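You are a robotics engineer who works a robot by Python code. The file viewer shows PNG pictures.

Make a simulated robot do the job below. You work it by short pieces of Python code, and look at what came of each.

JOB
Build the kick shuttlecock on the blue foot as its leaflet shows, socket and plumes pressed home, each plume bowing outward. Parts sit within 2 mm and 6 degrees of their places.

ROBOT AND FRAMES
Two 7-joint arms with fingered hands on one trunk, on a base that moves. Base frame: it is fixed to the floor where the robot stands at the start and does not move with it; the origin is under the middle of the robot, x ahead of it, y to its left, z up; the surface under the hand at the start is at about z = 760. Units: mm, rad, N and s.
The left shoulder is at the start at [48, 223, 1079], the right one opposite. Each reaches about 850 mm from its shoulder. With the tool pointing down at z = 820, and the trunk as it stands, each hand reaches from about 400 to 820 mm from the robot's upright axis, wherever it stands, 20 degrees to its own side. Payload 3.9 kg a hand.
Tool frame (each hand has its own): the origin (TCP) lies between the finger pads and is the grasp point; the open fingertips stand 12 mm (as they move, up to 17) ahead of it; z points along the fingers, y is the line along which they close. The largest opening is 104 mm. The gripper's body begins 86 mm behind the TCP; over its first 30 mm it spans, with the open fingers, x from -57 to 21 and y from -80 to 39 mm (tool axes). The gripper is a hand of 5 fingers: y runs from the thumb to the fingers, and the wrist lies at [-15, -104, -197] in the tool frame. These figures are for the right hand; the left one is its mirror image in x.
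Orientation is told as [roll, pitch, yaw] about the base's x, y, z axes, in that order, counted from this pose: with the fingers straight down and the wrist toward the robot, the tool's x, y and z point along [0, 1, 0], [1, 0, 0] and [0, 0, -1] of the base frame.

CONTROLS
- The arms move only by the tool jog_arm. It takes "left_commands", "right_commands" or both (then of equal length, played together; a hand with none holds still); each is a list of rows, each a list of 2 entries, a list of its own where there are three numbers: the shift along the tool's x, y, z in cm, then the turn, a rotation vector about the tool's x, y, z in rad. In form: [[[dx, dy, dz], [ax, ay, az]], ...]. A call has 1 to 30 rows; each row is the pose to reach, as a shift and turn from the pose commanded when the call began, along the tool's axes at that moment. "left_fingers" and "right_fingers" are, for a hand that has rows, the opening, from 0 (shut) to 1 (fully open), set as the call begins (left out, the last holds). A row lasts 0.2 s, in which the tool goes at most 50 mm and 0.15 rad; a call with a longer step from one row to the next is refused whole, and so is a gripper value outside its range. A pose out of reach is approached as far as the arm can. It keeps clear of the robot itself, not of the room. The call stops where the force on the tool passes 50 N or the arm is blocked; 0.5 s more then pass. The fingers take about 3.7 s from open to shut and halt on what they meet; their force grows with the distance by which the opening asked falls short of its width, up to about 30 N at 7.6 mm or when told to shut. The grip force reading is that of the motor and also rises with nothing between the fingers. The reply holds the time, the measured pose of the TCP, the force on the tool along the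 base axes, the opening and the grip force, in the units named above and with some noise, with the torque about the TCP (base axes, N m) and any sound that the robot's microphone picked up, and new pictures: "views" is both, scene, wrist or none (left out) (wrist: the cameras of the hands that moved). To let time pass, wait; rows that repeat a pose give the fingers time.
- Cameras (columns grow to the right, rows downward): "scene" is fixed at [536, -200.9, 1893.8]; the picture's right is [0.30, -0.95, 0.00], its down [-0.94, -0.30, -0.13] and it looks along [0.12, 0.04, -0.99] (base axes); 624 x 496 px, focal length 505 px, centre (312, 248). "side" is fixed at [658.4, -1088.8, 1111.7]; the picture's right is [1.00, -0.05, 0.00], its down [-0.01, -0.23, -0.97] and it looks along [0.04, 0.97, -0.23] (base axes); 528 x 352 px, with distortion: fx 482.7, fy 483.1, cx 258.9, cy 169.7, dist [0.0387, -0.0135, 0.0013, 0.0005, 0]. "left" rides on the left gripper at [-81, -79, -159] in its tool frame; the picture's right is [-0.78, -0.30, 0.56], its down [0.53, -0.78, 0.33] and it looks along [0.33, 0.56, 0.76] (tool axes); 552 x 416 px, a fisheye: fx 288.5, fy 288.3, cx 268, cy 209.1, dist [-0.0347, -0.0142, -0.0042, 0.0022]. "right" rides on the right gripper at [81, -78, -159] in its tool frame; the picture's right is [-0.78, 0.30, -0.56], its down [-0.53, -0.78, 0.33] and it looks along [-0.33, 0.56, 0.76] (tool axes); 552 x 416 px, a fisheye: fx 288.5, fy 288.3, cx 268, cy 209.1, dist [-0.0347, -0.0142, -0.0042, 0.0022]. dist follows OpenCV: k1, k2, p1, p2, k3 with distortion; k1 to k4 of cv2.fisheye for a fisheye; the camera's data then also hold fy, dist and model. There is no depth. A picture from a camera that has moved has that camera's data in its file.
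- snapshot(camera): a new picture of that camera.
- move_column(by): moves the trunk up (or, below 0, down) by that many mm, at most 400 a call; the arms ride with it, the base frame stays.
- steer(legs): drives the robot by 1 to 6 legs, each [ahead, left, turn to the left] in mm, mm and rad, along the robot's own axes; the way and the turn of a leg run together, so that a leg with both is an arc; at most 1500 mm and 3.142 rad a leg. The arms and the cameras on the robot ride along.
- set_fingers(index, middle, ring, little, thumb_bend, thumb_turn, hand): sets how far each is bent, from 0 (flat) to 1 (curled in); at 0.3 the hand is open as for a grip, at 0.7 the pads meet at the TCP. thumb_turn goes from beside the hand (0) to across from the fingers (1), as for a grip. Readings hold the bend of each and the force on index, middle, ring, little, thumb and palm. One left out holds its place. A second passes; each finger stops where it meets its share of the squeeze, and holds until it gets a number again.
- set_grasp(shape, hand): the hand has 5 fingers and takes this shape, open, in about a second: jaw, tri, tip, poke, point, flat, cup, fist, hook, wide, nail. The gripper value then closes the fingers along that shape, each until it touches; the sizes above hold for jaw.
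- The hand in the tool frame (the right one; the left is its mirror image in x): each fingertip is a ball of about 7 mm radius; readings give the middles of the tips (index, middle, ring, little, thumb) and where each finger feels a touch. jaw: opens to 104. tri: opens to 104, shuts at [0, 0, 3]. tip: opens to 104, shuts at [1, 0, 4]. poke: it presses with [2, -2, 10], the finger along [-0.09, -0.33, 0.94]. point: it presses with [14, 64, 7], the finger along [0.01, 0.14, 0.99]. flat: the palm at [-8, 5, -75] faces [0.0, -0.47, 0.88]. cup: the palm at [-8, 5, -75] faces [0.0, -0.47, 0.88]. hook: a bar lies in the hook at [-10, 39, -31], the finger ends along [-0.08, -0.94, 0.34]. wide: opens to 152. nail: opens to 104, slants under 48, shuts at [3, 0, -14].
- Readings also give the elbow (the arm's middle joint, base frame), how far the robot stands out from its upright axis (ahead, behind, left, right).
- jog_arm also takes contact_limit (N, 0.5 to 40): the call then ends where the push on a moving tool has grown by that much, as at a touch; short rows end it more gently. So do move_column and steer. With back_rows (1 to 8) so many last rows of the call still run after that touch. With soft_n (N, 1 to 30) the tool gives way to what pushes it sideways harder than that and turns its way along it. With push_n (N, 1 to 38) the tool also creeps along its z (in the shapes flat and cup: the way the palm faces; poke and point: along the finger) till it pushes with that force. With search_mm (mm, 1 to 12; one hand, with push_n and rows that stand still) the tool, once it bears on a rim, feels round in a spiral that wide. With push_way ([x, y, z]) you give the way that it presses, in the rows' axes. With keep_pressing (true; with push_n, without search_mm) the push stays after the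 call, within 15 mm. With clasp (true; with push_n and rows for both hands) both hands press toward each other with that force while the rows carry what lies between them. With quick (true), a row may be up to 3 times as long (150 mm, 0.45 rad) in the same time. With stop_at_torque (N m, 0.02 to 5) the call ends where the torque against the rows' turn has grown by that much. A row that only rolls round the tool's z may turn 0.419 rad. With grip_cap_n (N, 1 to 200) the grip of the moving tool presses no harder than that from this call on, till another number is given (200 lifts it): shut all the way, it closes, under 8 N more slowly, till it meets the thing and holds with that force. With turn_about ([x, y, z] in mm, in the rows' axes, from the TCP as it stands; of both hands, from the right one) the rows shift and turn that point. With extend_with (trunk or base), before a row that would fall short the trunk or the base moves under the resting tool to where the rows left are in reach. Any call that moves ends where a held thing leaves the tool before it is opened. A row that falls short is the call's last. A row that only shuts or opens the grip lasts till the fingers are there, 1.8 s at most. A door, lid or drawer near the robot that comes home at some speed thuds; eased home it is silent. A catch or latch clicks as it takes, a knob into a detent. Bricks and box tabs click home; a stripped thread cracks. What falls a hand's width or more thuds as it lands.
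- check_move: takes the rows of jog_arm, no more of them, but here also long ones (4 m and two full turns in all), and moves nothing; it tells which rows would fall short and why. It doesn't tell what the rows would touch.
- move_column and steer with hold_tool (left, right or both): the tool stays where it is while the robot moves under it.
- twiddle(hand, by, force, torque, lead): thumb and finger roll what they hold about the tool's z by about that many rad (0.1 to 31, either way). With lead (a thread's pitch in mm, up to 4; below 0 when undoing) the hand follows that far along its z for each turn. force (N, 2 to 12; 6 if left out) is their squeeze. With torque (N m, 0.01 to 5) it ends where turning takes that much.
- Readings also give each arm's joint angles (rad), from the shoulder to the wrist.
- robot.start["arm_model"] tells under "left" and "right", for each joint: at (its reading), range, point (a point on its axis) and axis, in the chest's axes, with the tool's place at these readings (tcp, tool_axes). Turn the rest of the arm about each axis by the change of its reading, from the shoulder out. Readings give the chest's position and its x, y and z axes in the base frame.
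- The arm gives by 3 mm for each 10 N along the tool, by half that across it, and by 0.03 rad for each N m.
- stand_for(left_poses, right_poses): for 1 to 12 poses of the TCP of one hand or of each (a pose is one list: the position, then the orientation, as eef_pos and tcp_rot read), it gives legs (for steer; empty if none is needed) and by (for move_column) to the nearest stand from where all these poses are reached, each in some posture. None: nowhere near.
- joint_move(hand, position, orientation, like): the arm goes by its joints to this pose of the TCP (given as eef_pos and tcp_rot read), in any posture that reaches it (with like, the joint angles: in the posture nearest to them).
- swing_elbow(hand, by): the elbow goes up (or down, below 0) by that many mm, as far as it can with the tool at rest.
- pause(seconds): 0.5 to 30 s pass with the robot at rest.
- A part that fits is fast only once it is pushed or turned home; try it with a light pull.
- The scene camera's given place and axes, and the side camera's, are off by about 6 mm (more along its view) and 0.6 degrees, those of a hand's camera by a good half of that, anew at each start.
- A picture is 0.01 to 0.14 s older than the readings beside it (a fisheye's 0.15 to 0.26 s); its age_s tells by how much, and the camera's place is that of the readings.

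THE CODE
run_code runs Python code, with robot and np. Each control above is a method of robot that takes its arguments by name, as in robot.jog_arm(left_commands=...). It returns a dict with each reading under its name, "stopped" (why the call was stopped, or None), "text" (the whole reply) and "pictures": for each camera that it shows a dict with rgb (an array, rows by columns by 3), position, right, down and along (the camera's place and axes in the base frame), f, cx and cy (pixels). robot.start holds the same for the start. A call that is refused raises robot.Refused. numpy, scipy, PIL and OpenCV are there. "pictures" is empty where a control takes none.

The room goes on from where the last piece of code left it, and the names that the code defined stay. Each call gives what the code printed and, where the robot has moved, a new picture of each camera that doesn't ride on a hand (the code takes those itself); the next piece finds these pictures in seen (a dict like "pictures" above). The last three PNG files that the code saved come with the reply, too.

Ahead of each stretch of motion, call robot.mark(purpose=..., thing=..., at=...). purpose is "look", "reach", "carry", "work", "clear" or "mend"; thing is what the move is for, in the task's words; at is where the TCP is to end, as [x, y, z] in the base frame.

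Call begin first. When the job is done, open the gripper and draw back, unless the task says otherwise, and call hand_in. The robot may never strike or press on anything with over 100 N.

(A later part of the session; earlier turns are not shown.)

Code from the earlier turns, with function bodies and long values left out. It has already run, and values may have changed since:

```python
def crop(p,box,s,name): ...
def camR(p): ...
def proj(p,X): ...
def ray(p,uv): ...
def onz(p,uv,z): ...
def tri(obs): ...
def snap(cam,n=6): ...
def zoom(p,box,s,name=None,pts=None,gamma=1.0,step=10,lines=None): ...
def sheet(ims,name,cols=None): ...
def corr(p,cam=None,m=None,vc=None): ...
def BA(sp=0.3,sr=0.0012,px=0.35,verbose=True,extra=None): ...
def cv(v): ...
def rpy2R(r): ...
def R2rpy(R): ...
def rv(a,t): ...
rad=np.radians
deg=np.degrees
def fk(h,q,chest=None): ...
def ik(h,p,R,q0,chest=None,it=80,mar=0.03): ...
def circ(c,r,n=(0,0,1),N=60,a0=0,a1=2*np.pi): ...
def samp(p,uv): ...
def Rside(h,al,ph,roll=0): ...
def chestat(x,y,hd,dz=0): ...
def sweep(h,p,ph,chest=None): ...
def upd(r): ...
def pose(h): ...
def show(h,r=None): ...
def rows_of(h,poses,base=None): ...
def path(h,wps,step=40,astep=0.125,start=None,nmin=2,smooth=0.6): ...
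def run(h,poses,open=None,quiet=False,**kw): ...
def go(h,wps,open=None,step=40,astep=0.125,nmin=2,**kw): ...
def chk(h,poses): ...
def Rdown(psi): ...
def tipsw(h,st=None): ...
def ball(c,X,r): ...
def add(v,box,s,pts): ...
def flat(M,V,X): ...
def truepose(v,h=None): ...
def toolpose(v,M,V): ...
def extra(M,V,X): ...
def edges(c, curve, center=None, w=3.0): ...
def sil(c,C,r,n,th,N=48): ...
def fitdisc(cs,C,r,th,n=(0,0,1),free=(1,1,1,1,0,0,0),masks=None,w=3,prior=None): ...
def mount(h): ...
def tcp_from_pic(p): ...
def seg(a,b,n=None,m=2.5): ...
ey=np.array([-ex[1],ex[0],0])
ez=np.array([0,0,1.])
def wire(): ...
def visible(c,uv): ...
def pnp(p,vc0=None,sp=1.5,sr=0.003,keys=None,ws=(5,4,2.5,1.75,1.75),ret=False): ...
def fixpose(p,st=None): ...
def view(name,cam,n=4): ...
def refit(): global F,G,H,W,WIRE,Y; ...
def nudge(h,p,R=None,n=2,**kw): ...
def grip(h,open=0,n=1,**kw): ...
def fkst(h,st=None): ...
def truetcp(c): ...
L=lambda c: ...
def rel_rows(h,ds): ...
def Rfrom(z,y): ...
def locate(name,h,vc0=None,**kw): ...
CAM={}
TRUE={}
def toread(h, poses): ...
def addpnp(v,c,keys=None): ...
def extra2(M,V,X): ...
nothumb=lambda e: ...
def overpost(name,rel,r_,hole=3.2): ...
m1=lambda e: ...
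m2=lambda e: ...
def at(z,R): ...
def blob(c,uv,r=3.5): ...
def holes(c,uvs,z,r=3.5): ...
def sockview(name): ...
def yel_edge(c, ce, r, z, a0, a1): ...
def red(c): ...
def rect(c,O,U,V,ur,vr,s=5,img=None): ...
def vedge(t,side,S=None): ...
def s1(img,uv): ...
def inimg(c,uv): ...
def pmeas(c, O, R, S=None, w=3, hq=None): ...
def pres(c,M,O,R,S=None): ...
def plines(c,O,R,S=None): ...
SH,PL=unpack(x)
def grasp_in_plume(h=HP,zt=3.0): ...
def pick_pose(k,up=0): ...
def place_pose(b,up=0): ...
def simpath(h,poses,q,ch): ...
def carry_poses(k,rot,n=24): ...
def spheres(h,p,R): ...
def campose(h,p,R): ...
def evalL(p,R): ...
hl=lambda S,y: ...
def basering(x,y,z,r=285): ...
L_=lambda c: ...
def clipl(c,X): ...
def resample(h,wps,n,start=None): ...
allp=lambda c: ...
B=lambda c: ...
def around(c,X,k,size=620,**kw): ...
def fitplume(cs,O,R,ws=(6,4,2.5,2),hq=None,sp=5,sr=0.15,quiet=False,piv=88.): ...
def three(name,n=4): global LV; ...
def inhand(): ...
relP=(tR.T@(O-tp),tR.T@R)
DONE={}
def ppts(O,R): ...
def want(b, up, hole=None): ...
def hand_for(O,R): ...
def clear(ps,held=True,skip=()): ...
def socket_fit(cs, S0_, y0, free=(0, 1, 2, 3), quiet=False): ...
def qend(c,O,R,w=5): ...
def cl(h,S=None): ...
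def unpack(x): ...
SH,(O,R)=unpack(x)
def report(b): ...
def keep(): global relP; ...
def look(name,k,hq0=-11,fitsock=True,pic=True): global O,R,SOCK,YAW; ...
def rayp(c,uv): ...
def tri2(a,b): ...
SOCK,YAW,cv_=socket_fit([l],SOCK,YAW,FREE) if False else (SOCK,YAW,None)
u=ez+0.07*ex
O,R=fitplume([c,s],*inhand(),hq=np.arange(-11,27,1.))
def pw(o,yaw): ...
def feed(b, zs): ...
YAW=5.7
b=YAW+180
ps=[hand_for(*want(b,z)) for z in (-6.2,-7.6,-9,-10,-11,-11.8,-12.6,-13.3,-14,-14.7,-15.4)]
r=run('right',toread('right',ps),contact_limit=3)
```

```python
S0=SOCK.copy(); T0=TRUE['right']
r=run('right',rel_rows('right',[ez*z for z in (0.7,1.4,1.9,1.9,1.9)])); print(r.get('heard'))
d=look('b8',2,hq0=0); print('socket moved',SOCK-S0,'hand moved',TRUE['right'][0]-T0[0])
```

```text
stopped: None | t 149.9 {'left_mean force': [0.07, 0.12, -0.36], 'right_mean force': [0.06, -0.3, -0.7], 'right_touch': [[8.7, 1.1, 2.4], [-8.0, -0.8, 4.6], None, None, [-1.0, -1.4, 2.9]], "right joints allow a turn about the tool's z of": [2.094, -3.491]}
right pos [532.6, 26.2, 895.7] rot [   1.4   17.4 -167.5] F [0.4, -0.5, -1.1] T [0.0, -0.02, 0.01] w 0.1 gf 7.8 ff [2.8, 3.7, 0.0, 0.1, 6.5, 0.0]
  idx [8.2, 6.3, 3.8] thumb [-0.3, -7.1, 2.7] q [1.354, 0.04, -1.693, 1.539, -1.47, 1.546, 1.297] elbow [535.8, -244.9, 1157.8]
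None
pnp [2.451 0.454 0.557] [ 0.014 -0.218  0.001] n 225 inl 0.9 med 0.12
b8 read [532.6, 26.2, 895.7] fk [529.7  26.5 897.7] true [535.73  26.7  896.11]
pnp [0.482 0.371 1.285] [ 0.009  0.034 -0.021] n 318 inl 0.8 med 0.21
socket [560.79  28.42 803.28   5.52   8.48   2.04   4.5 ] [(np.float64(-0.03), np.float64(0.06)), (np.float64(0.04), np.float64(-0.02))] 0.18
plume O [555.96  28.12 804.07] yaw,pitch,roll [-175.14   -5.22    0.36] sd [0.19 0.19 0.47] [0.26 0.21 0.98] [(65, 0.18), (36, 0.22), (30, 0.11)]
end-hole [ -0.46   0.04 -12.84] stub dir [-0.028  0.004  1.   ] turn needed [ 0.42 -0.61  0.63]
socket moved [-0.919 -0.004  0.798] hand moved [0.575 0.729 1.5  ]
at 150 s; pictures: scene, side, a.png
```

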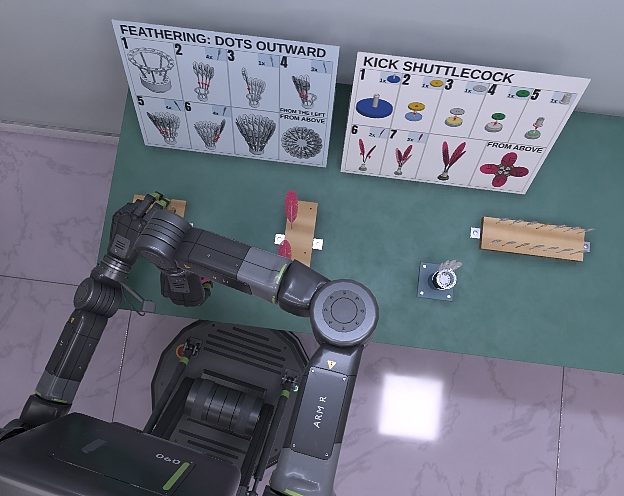

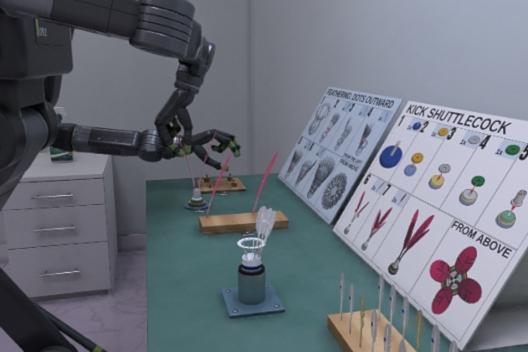

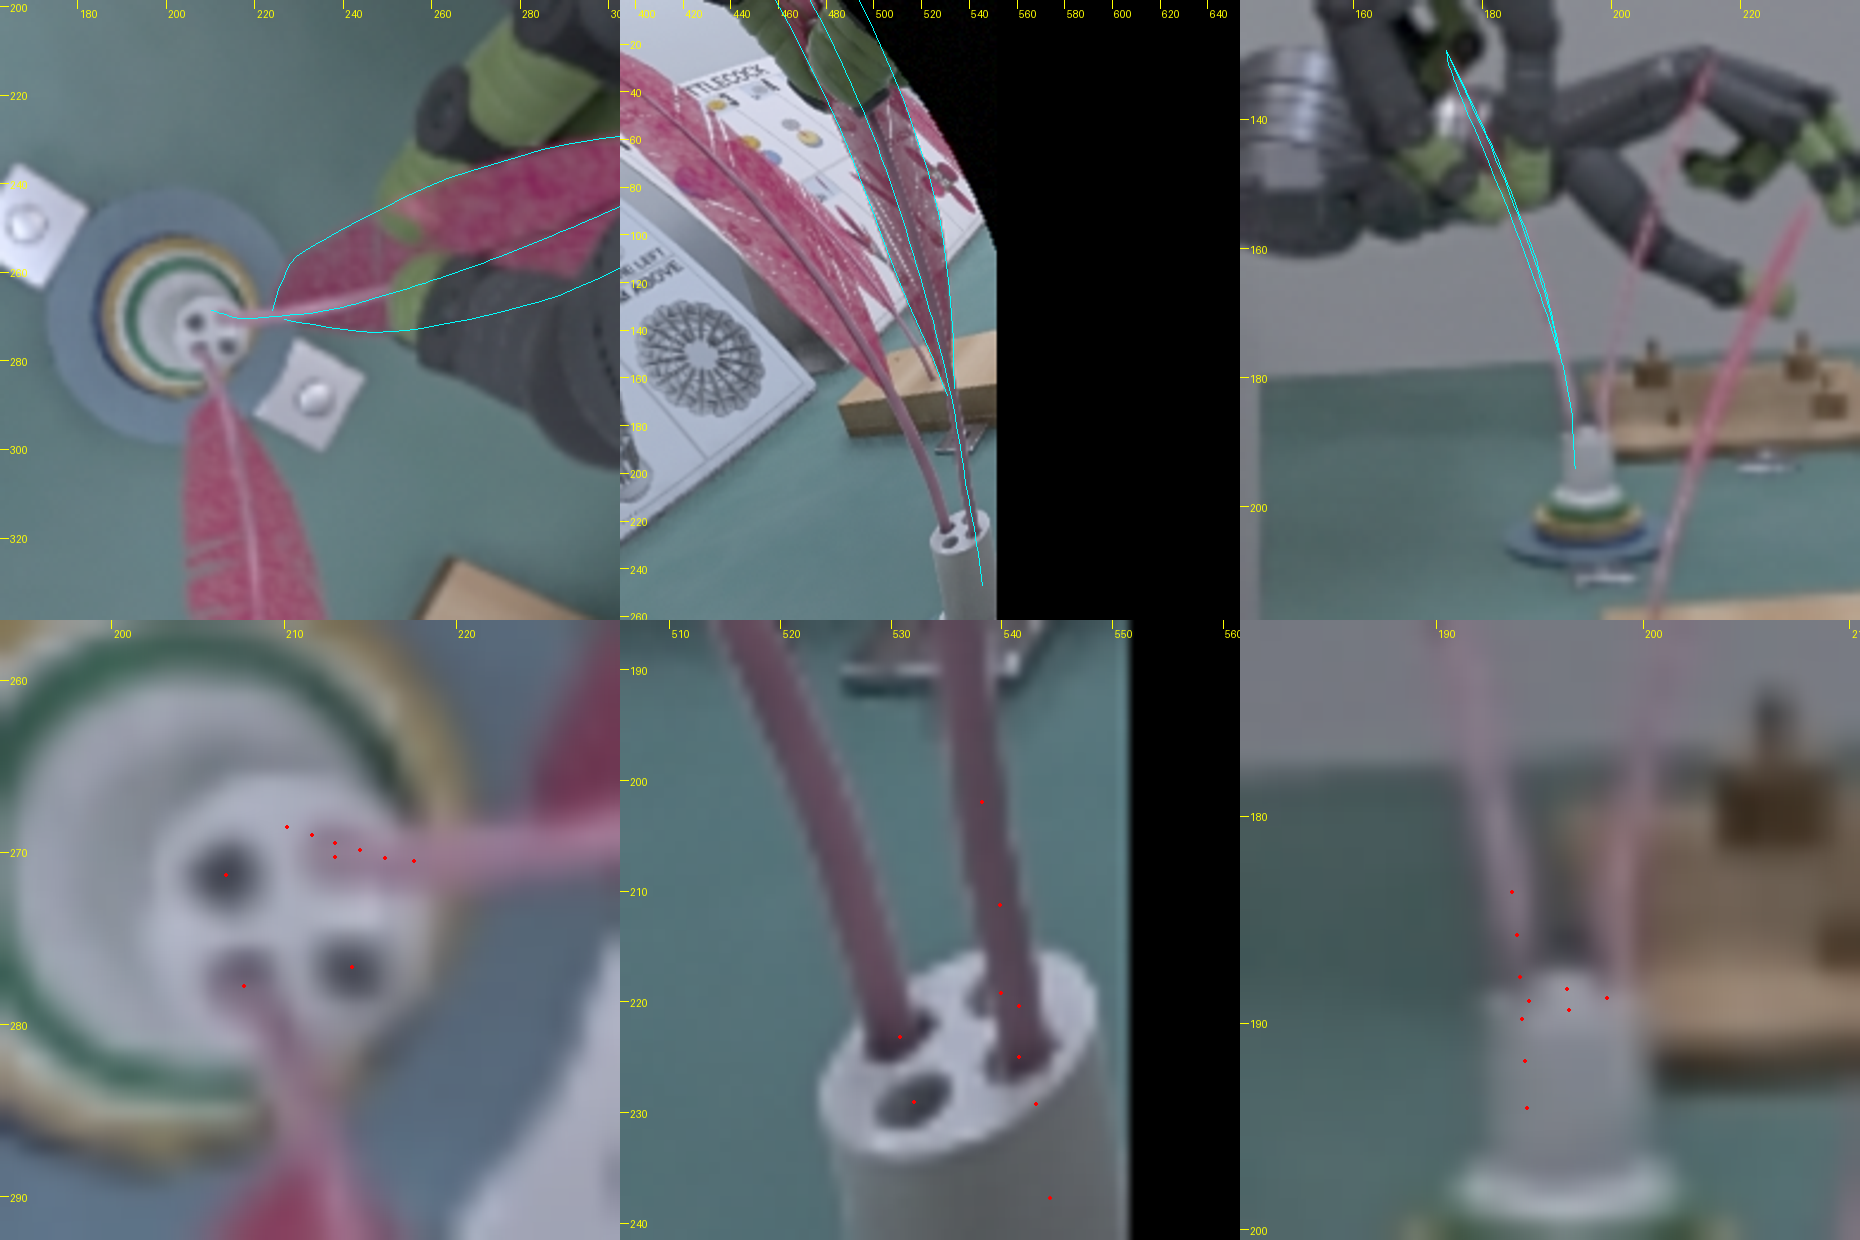

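```python
r=run('right',rel_rows('right',[[0,-.2,-0.6],[0,-.4,-1.2],[0,-.5,-1.6]]),contact_limit=2.5); print(r.get('heard'))
robot.mark(purpose='clear',thing='second plume',at=[505,22,975])
r=grip('right',20); print(r.get('heard'))
d=look('b9',2,hq0=2); DONE['B']=(O,R); PL.pop('P4',None)
c,l,s=CAM['b9'],CAM['b9l'],CAM['b9s']
Oa,Ra=fitplume([c,l,s],*DONE['A'],hq=np.arange(2,27,1.)); DONE['A']=(Oa,Ra)
print((Oa-SOCK).round(2),(O-SOCK).round(2))
```

```text
stopped: None | t 151.0 {'right_touch': [[7.8, 1.0, 2.6], [-7.8, -0.6, 4.7], None, None, [-0.3, -1.2, 3.0]], "right joints allow a turn about the tool's z of": [2.094, -3.491]}
right pos [532.1, 25.5, 894.0] rot [   1.4   17.6 -167.4] F [-0.9, 0.0, 0.8] T [0.02, -0.01, 0.02] w 0.1 gf 8.1 ff [3.1, 3.9, 0.0, 0.0, 7.1, 0.0]
  idx [8.5, 5.8, 2.6] thumb [0.4, -7.2, 2.0] q [1.353, 0.042, -1.695, 1.539, -1.471, 1.545, 1.295] elbow [534.7, -244.6, 1158.7]
None
stopped: None | t 152.5 {'left_mean force': [-0.3, -0.17, -0.11], 'right_mean force': [-0.1, -0.26, 0.51], "right joints allow a turn about the tool's z of": [2.094, -3.491]}
right pos [532.3, 25.5, 893.5] rot [   1.4   17.6 -167.4] F [0.0, 0.6, 0.7] T [0.01, 0.0, 0.0] w 21.7 gf 0.0 ff [0.1, 0.0, 0.1, 0.0, 0.1, 0.0]
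  idx [9.1, 15.9, 2.8] thumb [0.1, -16.6, 1.7] q [1.353, 0.042, -1.695, 1.539, -1.473, 1.545, 1.293] elbow [534.7, -244.6, 1158.7]
None
pnp [2.587 0.593 0.569] [ 0.005 -0.173 -0.038] n 219 inl 0.89 med 0.12
b9 read [532.3, 25.5, 893.5] fk [530.3  25.5 896.6] true [535.47  26.14 893.94]
pnp [0.57  0.337 1.279] [ 0.014  0.034 -0.02 ] n 312 inl 0.83 med 0.19
socket [560.34  28.63 802.41   5.32   8.51   2.     4.51] [(np.float64(0.03), np.float64(0.01)), (np.float64(0.01), np.float64(-0.01))] 0.17
plume O [555.38  28.41 803.34] yaw,pitch,roll [-175.91   -4.65   -0.2 ] sd [0.21 0.17 0.4 ] [0.25 0.27 0.64] [(71, 0.25), (37, 0.14), (19, 0.09)]
end-hole [ -0.46   0.24 -12.69] stub dir [-0.038 -0.006  0.999] turn needed [-0.19 -0.09  1.24]
plume O [564.87  29.02 802.66] yaw,pitch,roll [ 5.71 -4.48  0.23] sd [0.07 0.05 0.16] [0.1  0.06 0.29] [(90, 0.14), (79, 0.14), (35, 0.14)]
[4.54 0.39 0.25] [-4.96 -0.22  0.93]
at 153 s; pictures: scene, side, a.png
```

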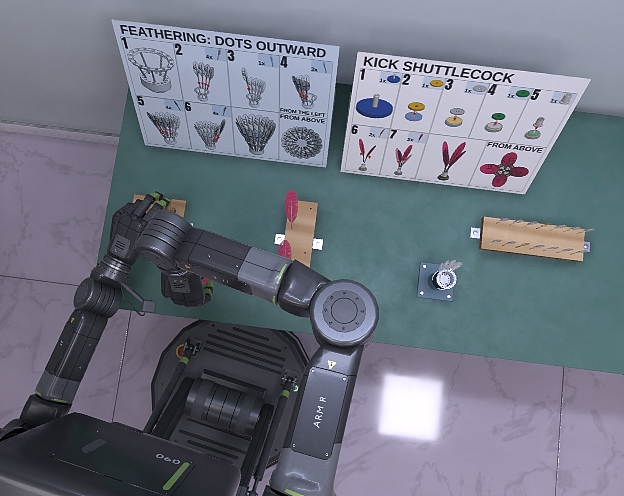

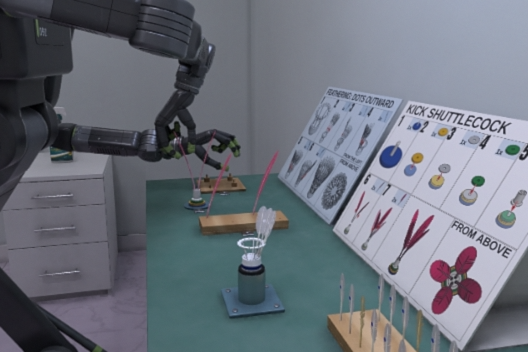

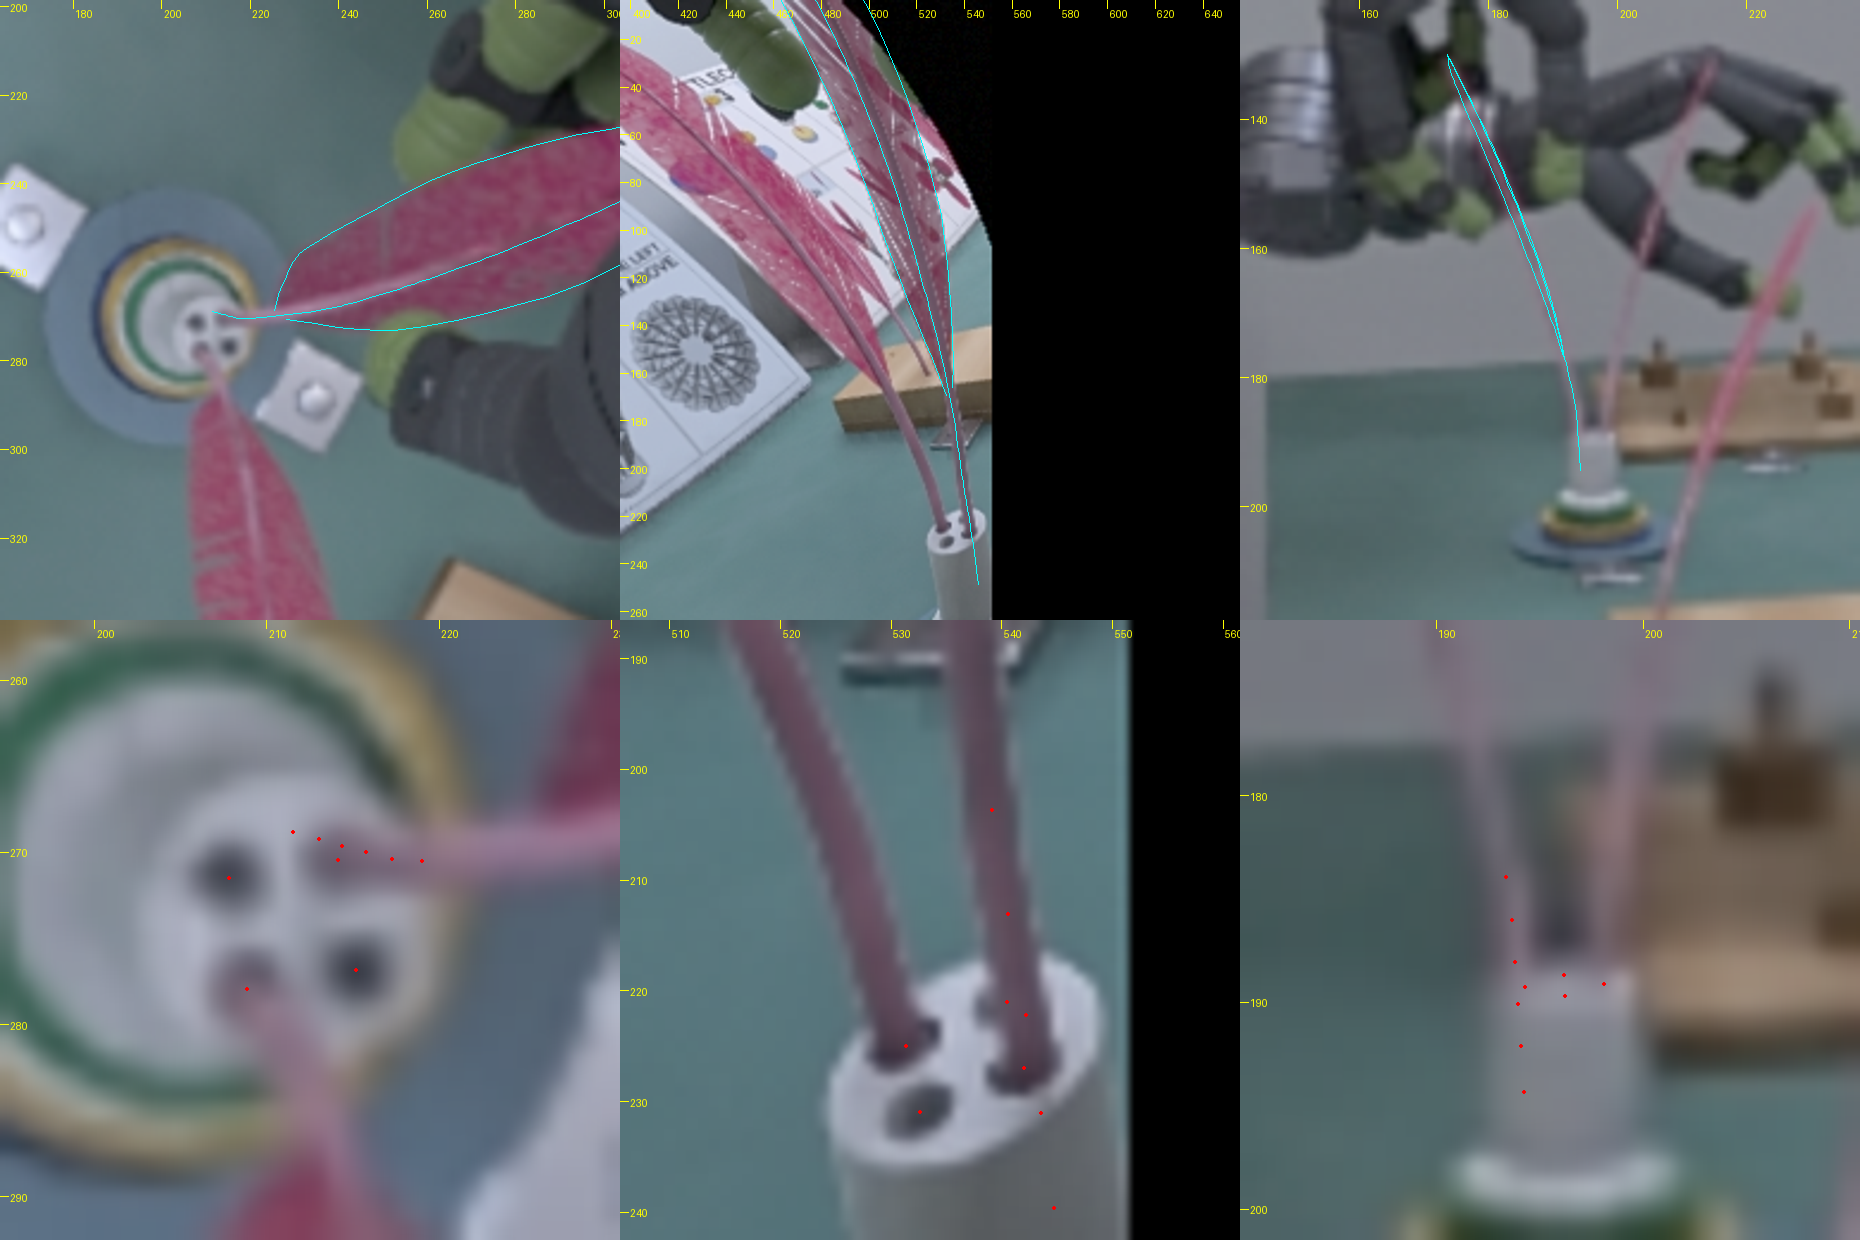

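```python
tp,tR=TRUE['right']; B=DONE['B']
print('vane in hand',[( (lambda v:v.round(1).tolist())((B[0]+B[1]@cl(h)[0]-tp)@tR)) for h in (80,90,100,110,120,130,138)])
pp,pR=pick_pose('P1')
def hp(p,pitch,yaw): return np.array(p,float),rpy2R(rad(np.array([0,pitch,yaw],float)))
w=[(tp-25*tR[:,2]+2*tR[:,1],tR),(tp-60*tR[:,2]+6*tR[:,1],tR),(tp-85*tR[:,2]+7*tR[:,1],tR),hp((550,-20,992),18,-110),hp((615,-70,990),21,-50),(pp-108*pR[:,2],rv(ez,rad(-8))@pR),(pp-75*pR[:,2],pR)]
ps=path('right',w,start=TRUE['right'],step=30,astep=.145); print(len(ps)); clear(ps,held=False); r=chk('right',toread('right',ps[:30]))
```

```text
vane in hand [[-0.5, 0.6, 9.1], [-0.7, 0.8, -1.8], [-0.9, 1.3, -12.8], [-1.3, 2.0, -23.9], [-1.6, 3.0, -35.2], [-2.0, 4.2, -46.5], [-2.3, 5.2, -55.6]]
27
clear hand/plume/left [[3, 3, 3, 16, 19, 23, 29, 37, 45, 52, 59, 66, 68, 70, 72, 76, 69, 62, 56, 50, 45, 42, 40, 40, 37, 21, 11], [99, 99, 99, 99, 99, 99, 99, 99, 99, 99, 99, 99, 99, 99, 99, 99, 99, 99, 99, 99, 99, 99, 99, 99, 99, 99, 99], [61, 75, 95, 106, 116, 126, 135, 145, 154, 161, 168, 175, 183, 191, 197, 203, 210, 217, 224, 229, 235, 241, 248, 254, 257, 254, 252]]
every row is in reach
right fingertips at the last pose, as now bent (base frame): [[662.0, -93.0, 930.0], [665.0, -110.0, 929.0], [672.0, -125.0, 993.0], [676.0, -137.0, 1000.0], [634.0, -107.0, 945.0]]
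at 153 s; pictures: scene, side
```

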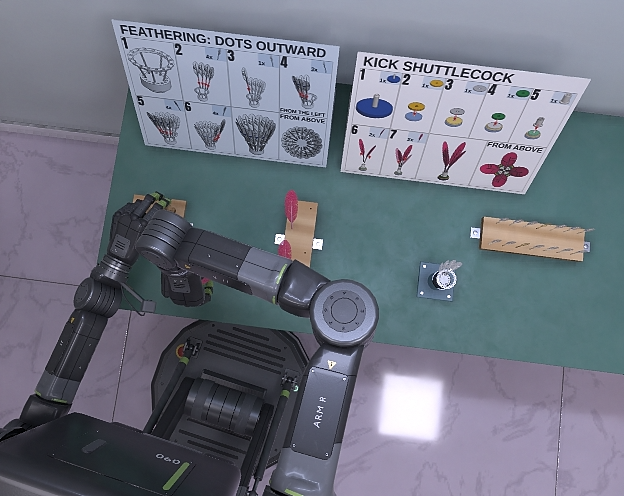

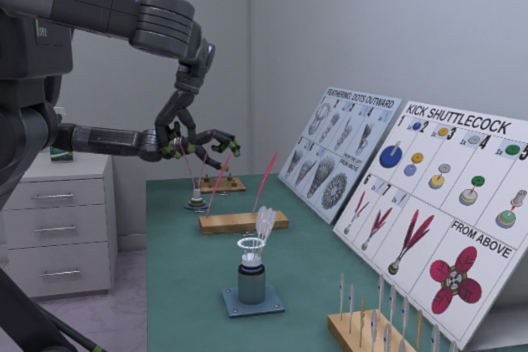

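```python
ps+=ps[-1:]*2
robot.mark(purpose='reach',thing='third plume',at=pp.round().tolist())
r=run('right',toread('right',ps),open=26); print(r.get('heard'))
c,l,s=three('c0')
O,R=fitplume([c,s],*PL['P1']); PL['P1']=(O,R)
t=corr(view('c0t','scene',4))
for k in 'AB': fitplume([l,s,t],*DONE[k])
pp,pR=pick_pose('P1')
ps=path('right',[(pp-50*pR[:,2]+4*pR[:,1],pR),(pp,pR)],start=TRUE['right'],step=20); ps+=ps[-1:]*2
clear(ps,held=False,skip=('P1',))
sheet([around(cc,O+R@cl(75)[0],kk,lines=plines(cc,O,R),gamma=.7,step=20) for cc,kk in((c,70),(s,48))]+[around(cc,SOCK+60*ez,kk,lines=plines(cc,*DONE['A'])+plines(cc,*DONE['B'])+plines(cc,*want(YAW-90,3)),gamma=.7,step=20) for cc,kk in((l,150),(s,48))],'a.png',2)
```

```text
stopped: None | t 159.3 {'left_mean force': [0.28, 0.02, 0.2], 'right_mean force': [0.12, -0.06, 0.07], "right joints allow a turn about the tool's z of": [2.094, -0.524]}
right pos [650.6, -103.6, 939.4] rot [ 0.  24.8 10.7] F [0.0, 0.8, -1.6] T [-0.01, 0.02, 0.01] w 27.9 gf 0.0 ff [0.0, 0.1, 0.0, 0.1, 0.0, 0.1]
  idx [8.9, 20.0, 3.3] thumb [-0.1, -19.6, 2.2] q [1.573, 0.487, -1.791, 1.674, -1.787, 1.241, -2.082] elbow [516.1, -386.7, 1228.0]
None
pnp [-0.306 -0.542 -0.109] [-0.102  0.162  0.028] n 394 inl 0.9 med 0.12
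c0 read [650.6, -103.6, 939.4] fk [ 649.  -104.6  940.4] true [ 649.83 -104.45  939.37]
pnp [1.381 1.157 1.517] [-0.016  0.085 -0.039] n 315 inl 0.74 med 0.24
plume O [ 593.5  -114.66  781.62] yaw,pitch,roll [11.03  0.03  0.19] sd [0.13 0.17 0.51] [0.24 0.2  0.51] [(65, 0.12), (30, 0.07)]
plume O [564.86  28.95 802.57] yaw,pitch,roll [ 5.   -4.51  0.02] sd [0.14 0.08 0.21] [0.15 0.15 0.42] [(70, 0.15), (29, 0.16), (77, 0.11)]
plume O [554.5   29.37 803.19] yaw,pitch,roll [-172.82   -4.81    0.12] sd [0.26 0.22 0.62] [0.44 0.32 0.9 ] [(24, 0.19), (19, 0.12), (68, 0.11)]
clear hand/plume/left [[41, 37, 35, 36, 37, 37, 37, 37], [99, 99, 99, 99, 99, 99, 99, 99], [250, 244, 234, 224, 217, 214, 214, 214]]
at 159 s; pictures: scene, side, a.png
```

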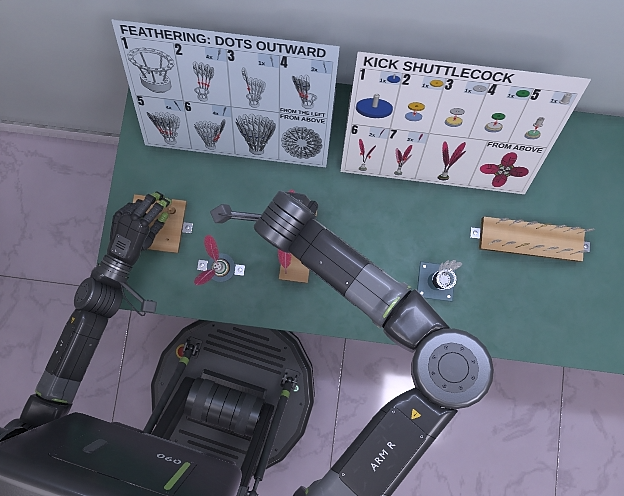

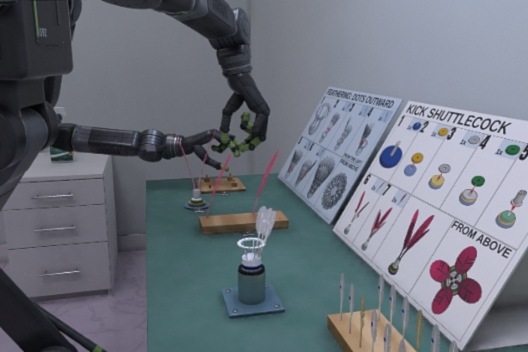

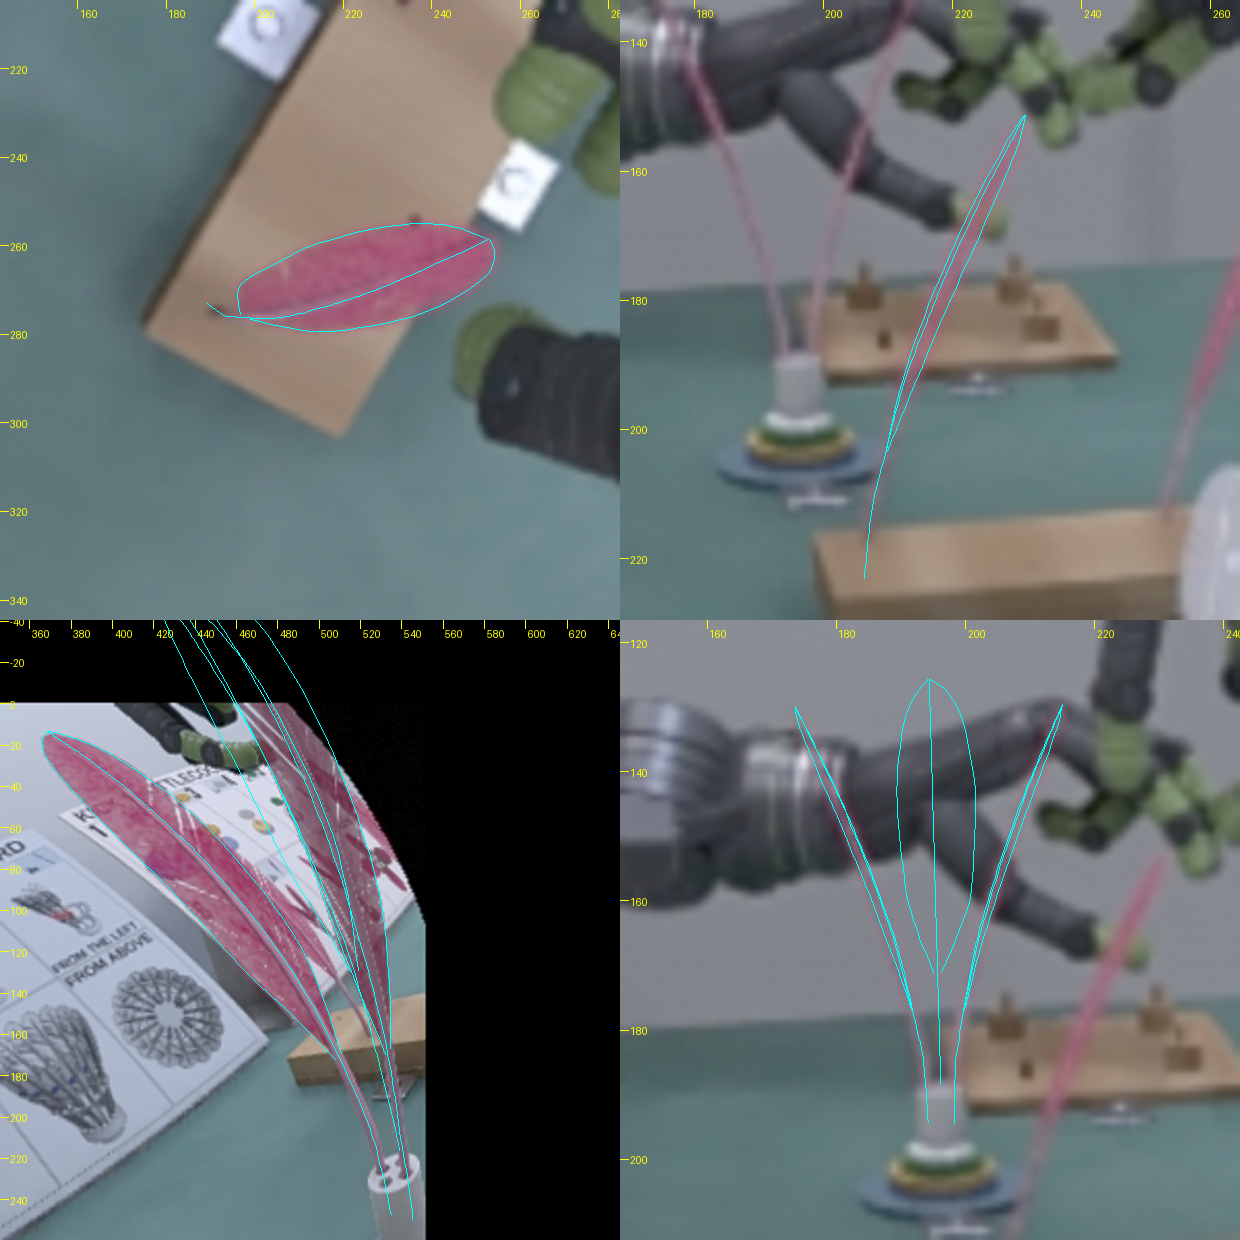

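```python
O,R=PL['P1']; PL['P1']=(O-np.array([0.15,0,1.0]),R); pp,pR=pick_pose('P1')
ps=path('right',[(pp-50*pR[:,2]+4*pR[:,1],pR),(pp,pR)],start=TRUE['right'],step=20); ps+=ps[-1:]*2
run('right',toread('right',ps),open=16)
c=locate('c1','right'); e=(TRUE['right'][0]-pp)@pR; print(e)
if np.abs(e[:2]).max()<2.2:
    r=grip('right',0,grip_cap_n=8)
    c,l,s=three('c2'); O,R=fitplume([c,s],*PL['P1']); keep(); print(relP[0])
    b=YAW-90
    robot.mark(purpose='carry',thing='third plume',at=hand_for(*want(b,8))[0].round().tolist())
    run('right',rel_rows('right',[u*z for z in (2,5,10,17,27,40,51,56,56)]))
    c,l,s=three('c3'); O,R=fitplume([c,s],*inhand(),hq=np.arange(-11,27,1.)); keep(); print(relP[0]); PL.pop('P1')
    sheet([around(cc,O+R@cl(55)[0],kk,lines=plines(cc,O,R),gamma=.7,step=20) for cc,kk in((c,70),(l,100),(s,48))],'a.png',3)
```

```text
stopped: None | t 160.9 {'left_mean force': [-0.06, -0.08, 0.19], 'right_mean force': [0.1, 0.09, -0.33], "right joints allow a turn about the tool's z of": [2.269, -0.524]}
right pos [624.3, -108.5, 869.9] rot [ 0.2 24.5 11.2] F [-0.7, 0.2, -0.3] T [-0.02, -0.02, 0.01] w 15.1 gf 0.0 ff [0.0, 0.0, 0.0, 0.1, 0.0, 0.0]
  idx [9.0, 15.9, 4.2] thumb [0.4, -15.4, 2.8] q [1.457, 0.503, -1.862, 1.724, -1.948, 1.147, -1.991] elbow [508.6, -391.8, 1193.3]
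pnp [-0.844  0.458  1.452] [-0.133  0.044  0.171] n 288 inl 0.94 med 0.11
c1 read [624.3, -108.5, 869.9] fk [ 622.3 -109.8  871.6] true [ 623.55 -108.39  871.52]
[ 0.682  0.265 -0.316]
stopped: None | t 162.1 {'left_mean force': [0.03, -0.02, 0.05], 'right_mean force': [-0.06, -0.16, 0.25], 'right_touch': [[8.7, 2.2, 3.0], [-9.5, 0.4, 2.3], None, None, [0.2, -0.5, 3.5]], "right joints allow a turn about the tool's z of": [2.269, -0.524]}
right pos [623.9, -108.4, 870.8] rot [ 0.1 24.5 11.2] F [-1.8, -0.6, -0.4] T [0.02, 0.0, 0.02] w 0.2 gf 8.5 ff [3.3, 3.2, 0.1, 0.1, 7.3, 0.0]
  idx [8.1, 7.2, 4.6] thumb [0.5, -5.3, 3.7] q [1.457, 0.503, -1.862, 1.726, -1.948, 1.147, -1.991] elbow [508.6, -391.8, 1193.3]
pnp [-0.804  0.201  0.903] [-0.066  0.059  0.084] n 287 inl 0.94 med 0.1
c2 read [623.9, -108.4, 870.8] fk [ 621.4 -109.5  871.6] true [ 623.03 -108.37  871.77]
pnp [1.464 1.31  1.338] [-0.018  0.058 -0.039] n 313 inl 0.77 med 0.25
plume O [ 593.23 -114.49  781.28] yaw,pitch,roll [ 9.39  1.3  -0.04] sd [0.24 0.21 0.68] [0.38 0.24 1.43] [(51, 0.16), (20, 0.07)]
[-0.192 10.002 94.939]
stopped: None | t 164.1 {'right_touch': [[8.3, 2.2, 3.4], [-9.5, 0.8, 3.5], None, None, [0.0, 0.0, 3.1]], "right joints allow a turn about the tool's z of": [2.269, -0.698]}
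right pos [627.1, -109.6, 927.7] rot [-0.1 24.4 11.2] F [-0.4, -0.6, 0.0] T [0.06, 0.02, 0.0] w 0.2 gf 8.0 ff [3.4, 3.6, 0.0, 0.0, 6.8, 0.0]
  idx [8.1, 7.2, 4.6] thumb [0.5, -5.3, 3.7] q [1.553, 0.531, -1.803, 1.78, -1.847, 1.234, -2.016] elbow [507.8, -400.2, 1223.6]
pnp [-0.511  0.2   -1.017] [-0.016  0.133  0.025] n 381 inl 0.9 med 0.12
c3 read [627.1, -109.6, 927.7] fk [ 624.8 -109.8  929.5] true [ 626.21 -109.44  926.65]
pnp [1.263 1.071 1.56 ] [-0.012  0.077 -0.044] n 319 inl 0.75 med 0.23
plume O [ 595.91 -113.22  841.03] yaw,pitch,roll [ 6.34  2.1  -0.12] sd [0.23 0.19 0.55] [0.39 0.18 1.3 ] [(73, 0.1), (55, 0.09)]
[ 2.252  7.853 90.537]
at 164 s; pictures: scene, side, a.png
```

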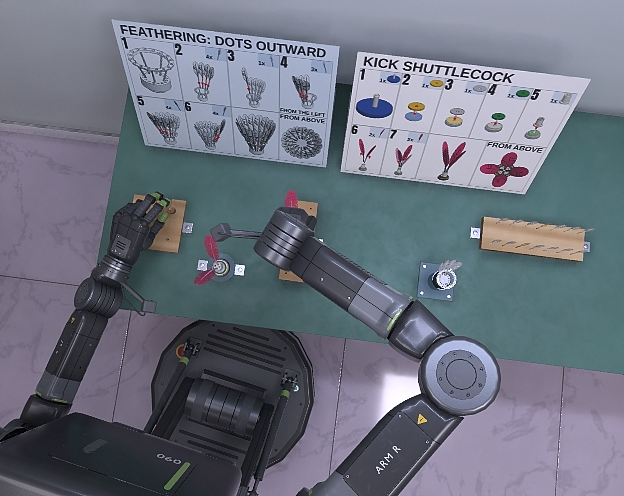

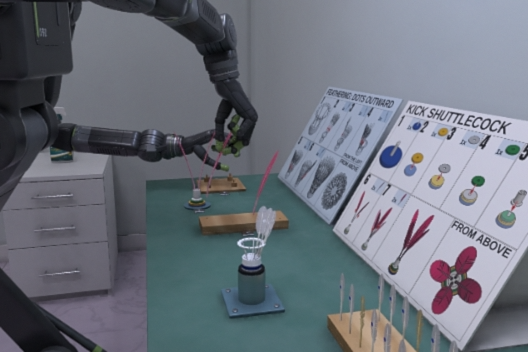

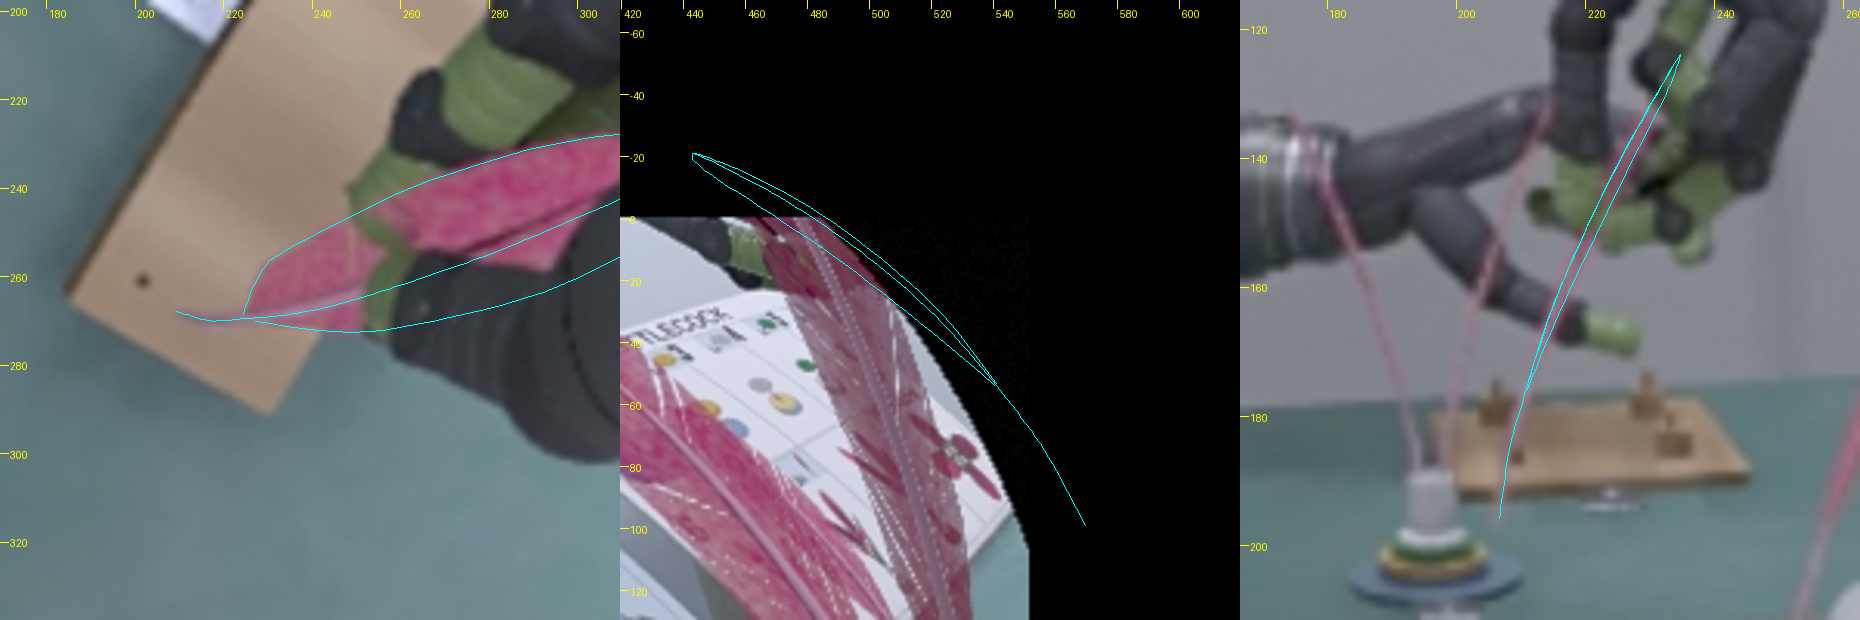

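```python
tp,tR=TRUE['right']
ims=[]
for nm,(O_,R_) in {'fit':(O,R),'prior':(O+tR[:,2]*4.2,R)}.items():
    ims+=[around(cc,O+R@cl(-3)[0],kk,pts=proj(cc,cl([-SH['stub'],-8,-3,2,7,12])@R_.T+O_),gamma=.8) for cc,kk in((c,14),(s,14))]
sheet(ims,'a.png',2)
print(qend(s,O,R,w=8),qend(c,O,R,w=8))
# same for the second plume when it was well measured
for n in ('b3','b4','b5','c3'):
    cc=CAM[n]; rd=red(cc); print(n); print(np.round(rd[264:275,205:216]).astype(int))
```

```text
(np.float64(-12.685718175768608), np.float32(-9.620434), np.float32(11.28703)) (np.float64(-13.384733298420672), np.float32(3.369748), np.float32(14.755829))
b3
[[ 3  4  4  4  2  0 -3 -6 -7 -8 -8]
 [ 4  4  4  3  1 -1 -4 -7 -8 -8 -8]
 [ 4  3  3  3  1 -1 -4 -6 -7 -8 -8]
 [ 3  3  3  2  1 -1 -3 -4 -6 -7 -7]
 [ 3  2  2  2  2  2  2  1 -1 -2 -4]
 [ 3  2  1  1  3  6  8  8  7  5  3]
 [ 3  2  0  0  3  7 11 13 13 12 11]
 [ 2  1 -1 -2  0  3  7 11 14 15 16]
 [ 2  0 -2 -4 -4 -2  1  4  7 10 12]
 [ 0 -2 -4 -5 -6 -6 -4 -3 -1  1  3]
 [-2 -4 -5 -7 -7 -7 -7 -6 -6 -5 -4]]
b4
[[ 7  7  6  6  5  3  1 -1 -2 -3 -2]
 [ 6  6  6  5  4  4  3  1 -1 -3 -2]
 [ 6  6  5  4  4  5  5  3  0 -2 -3]
 [ 6  6  6  5  5  6  5  4  1 -2 -3]
 [ 6  6  6  6  6  7  7  6  3  0 -1]
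 [ 6  7  7  7  8 10 10  9  7  4  4]
 [ 6  6  7  8 10 12 13 14 13 12 12]
 [ 8  7  6  8 10 12 15 18 19 20 21]
 [10  8  7  6  8 10 13 16 18 21 23]
 [15 11  8  6  6  7  8 10 12 15 18]
 [18 14 10  6  5  4  3  3  3  6  8]]
b5
[[ 4  4  5  5  3  0 -3 -5 -6 -5 -5]
 [ 4  5  5  6  5  2 -1 -4 -5 -6 -6]
 [ 5  6  6  6  6  4  2 -2 -4 -6 -6]
 [ 6  6  6  6  6  5  4  1 -2 -4 -6]
 [ 6  6  6  6  7  7  7  6  3  0 -3]
 [ 5  6  6  7  8  9 10 10  8  5  2]
 [ 6  6  7  7  9 10 12 14 13 12 11]
 [ 6  6  7  8  9 11 13 15 17 18 19]
 [ 7  7  7  8  8  9 11 13 16 19 21]
 [ 8  7  7  8  7  7  8 10 12 14 15]
 [ 8  8  7  6  6  5  5  6  7  8  8]]
c3
[[ 2  3  3  3  4  3  3  4  4  4  3]
 [ 3  3  3  4  4  4  4  4  4  4  4]
 [ 3  3  4  4  5  6  6  6  6  5  4]
 [ 3  3  3  5  6  9 10 10 10  8  7]
 [ 3  3  4  5  8 11 13 14 14 13 12]
 [ 3  3  3  4  7 10 13 15 16 16 16]
 [ 3  3  3  4  6  8 10 12 14 15 17]
 [ 3  3  3  3  4  5  6  8  9 10 12]
 [ 3  3  4  3  4  4  4  5  6  6  8]
 [ 3  2  3  4  3  3  3  3  3  4  4]
 [ 3  2  3  3  3  3  3  3  3  4  3]]
at 164 s; pictures: a.png
```

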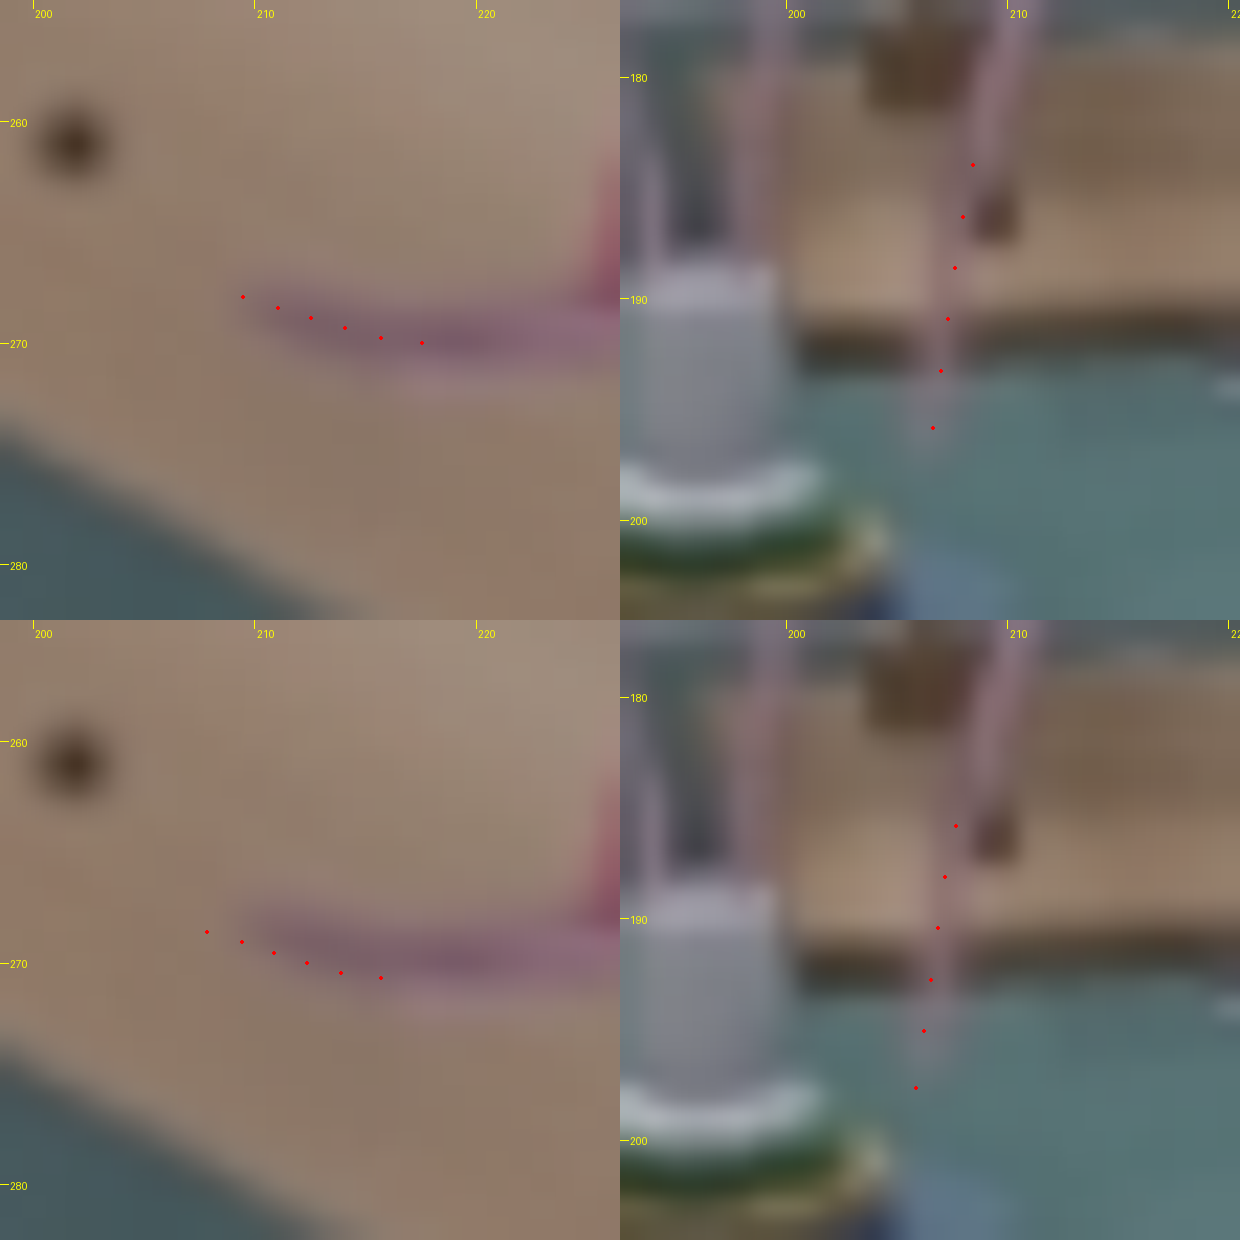

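```python
E=O+R@cl(-SH['stub'])[0]; ray=E-c['position']; ray/=np.linalg.norm(ray); O=O+1.6*ray; keep(); print(relP[0])
b=YAW-90
w=[pw((575,-60,845),-45),(lambda q:(q[0]-14*ey,q[1]))(hand_for(*want(b,24))),hand_for(*want(b,8))]
ps=path('right',w,start=TRUE['right'],astep=0.135,step=25); ps+=ps[-1:]*2; print(len(ps)); clear(ps)
clear([hand_for(*want(b,z)) for z in (3,-5,-14)])
print([np.r_[p,deg(R2rpy(R_))].round().tolist() for p,R_ in w])
r=chk('right',toread('right',ps))
```

```text
[ 1.815  8.364 91.989]
17
clear hand/plume/left [[61, 65, 71, 78, 85, 88, 82, 75, 64, 53, 43, 35, 29, 25, 21, 21, 21], [108, 110, 105, 99, 94, 88, 83, 77, 66, 54, 42, 30, 20, 12, 7, 7, 7], [248, 243, 234, 226, 218, 211, 203, 195, 184, 172, 161, 151, 140, 129, 123, 123, 123]]
clear hand/plume/left [[19, 17, 14], [7, 7, 7], [122, 120, 119]]
[[590.0, -74.0, 935.0, -1.0, 18.0, -40.0], [566.0, -10.0, 930.0, -1.0, 18.0, -80.0], [563.0, 4.0, 914.0, -1.0, 18.0, -80.0]]
every row is in reach
right fingertips at the last pose, as now bent (base frame): [[574.0, 1.0, 909.0], [557.0, -1.0, 909.0], [543.0, -14.0, 978.0], [532.0, -17.0, 984.0], [564.0, 11.0, 914.0]]
at 164 s; pictures: scene, side
```

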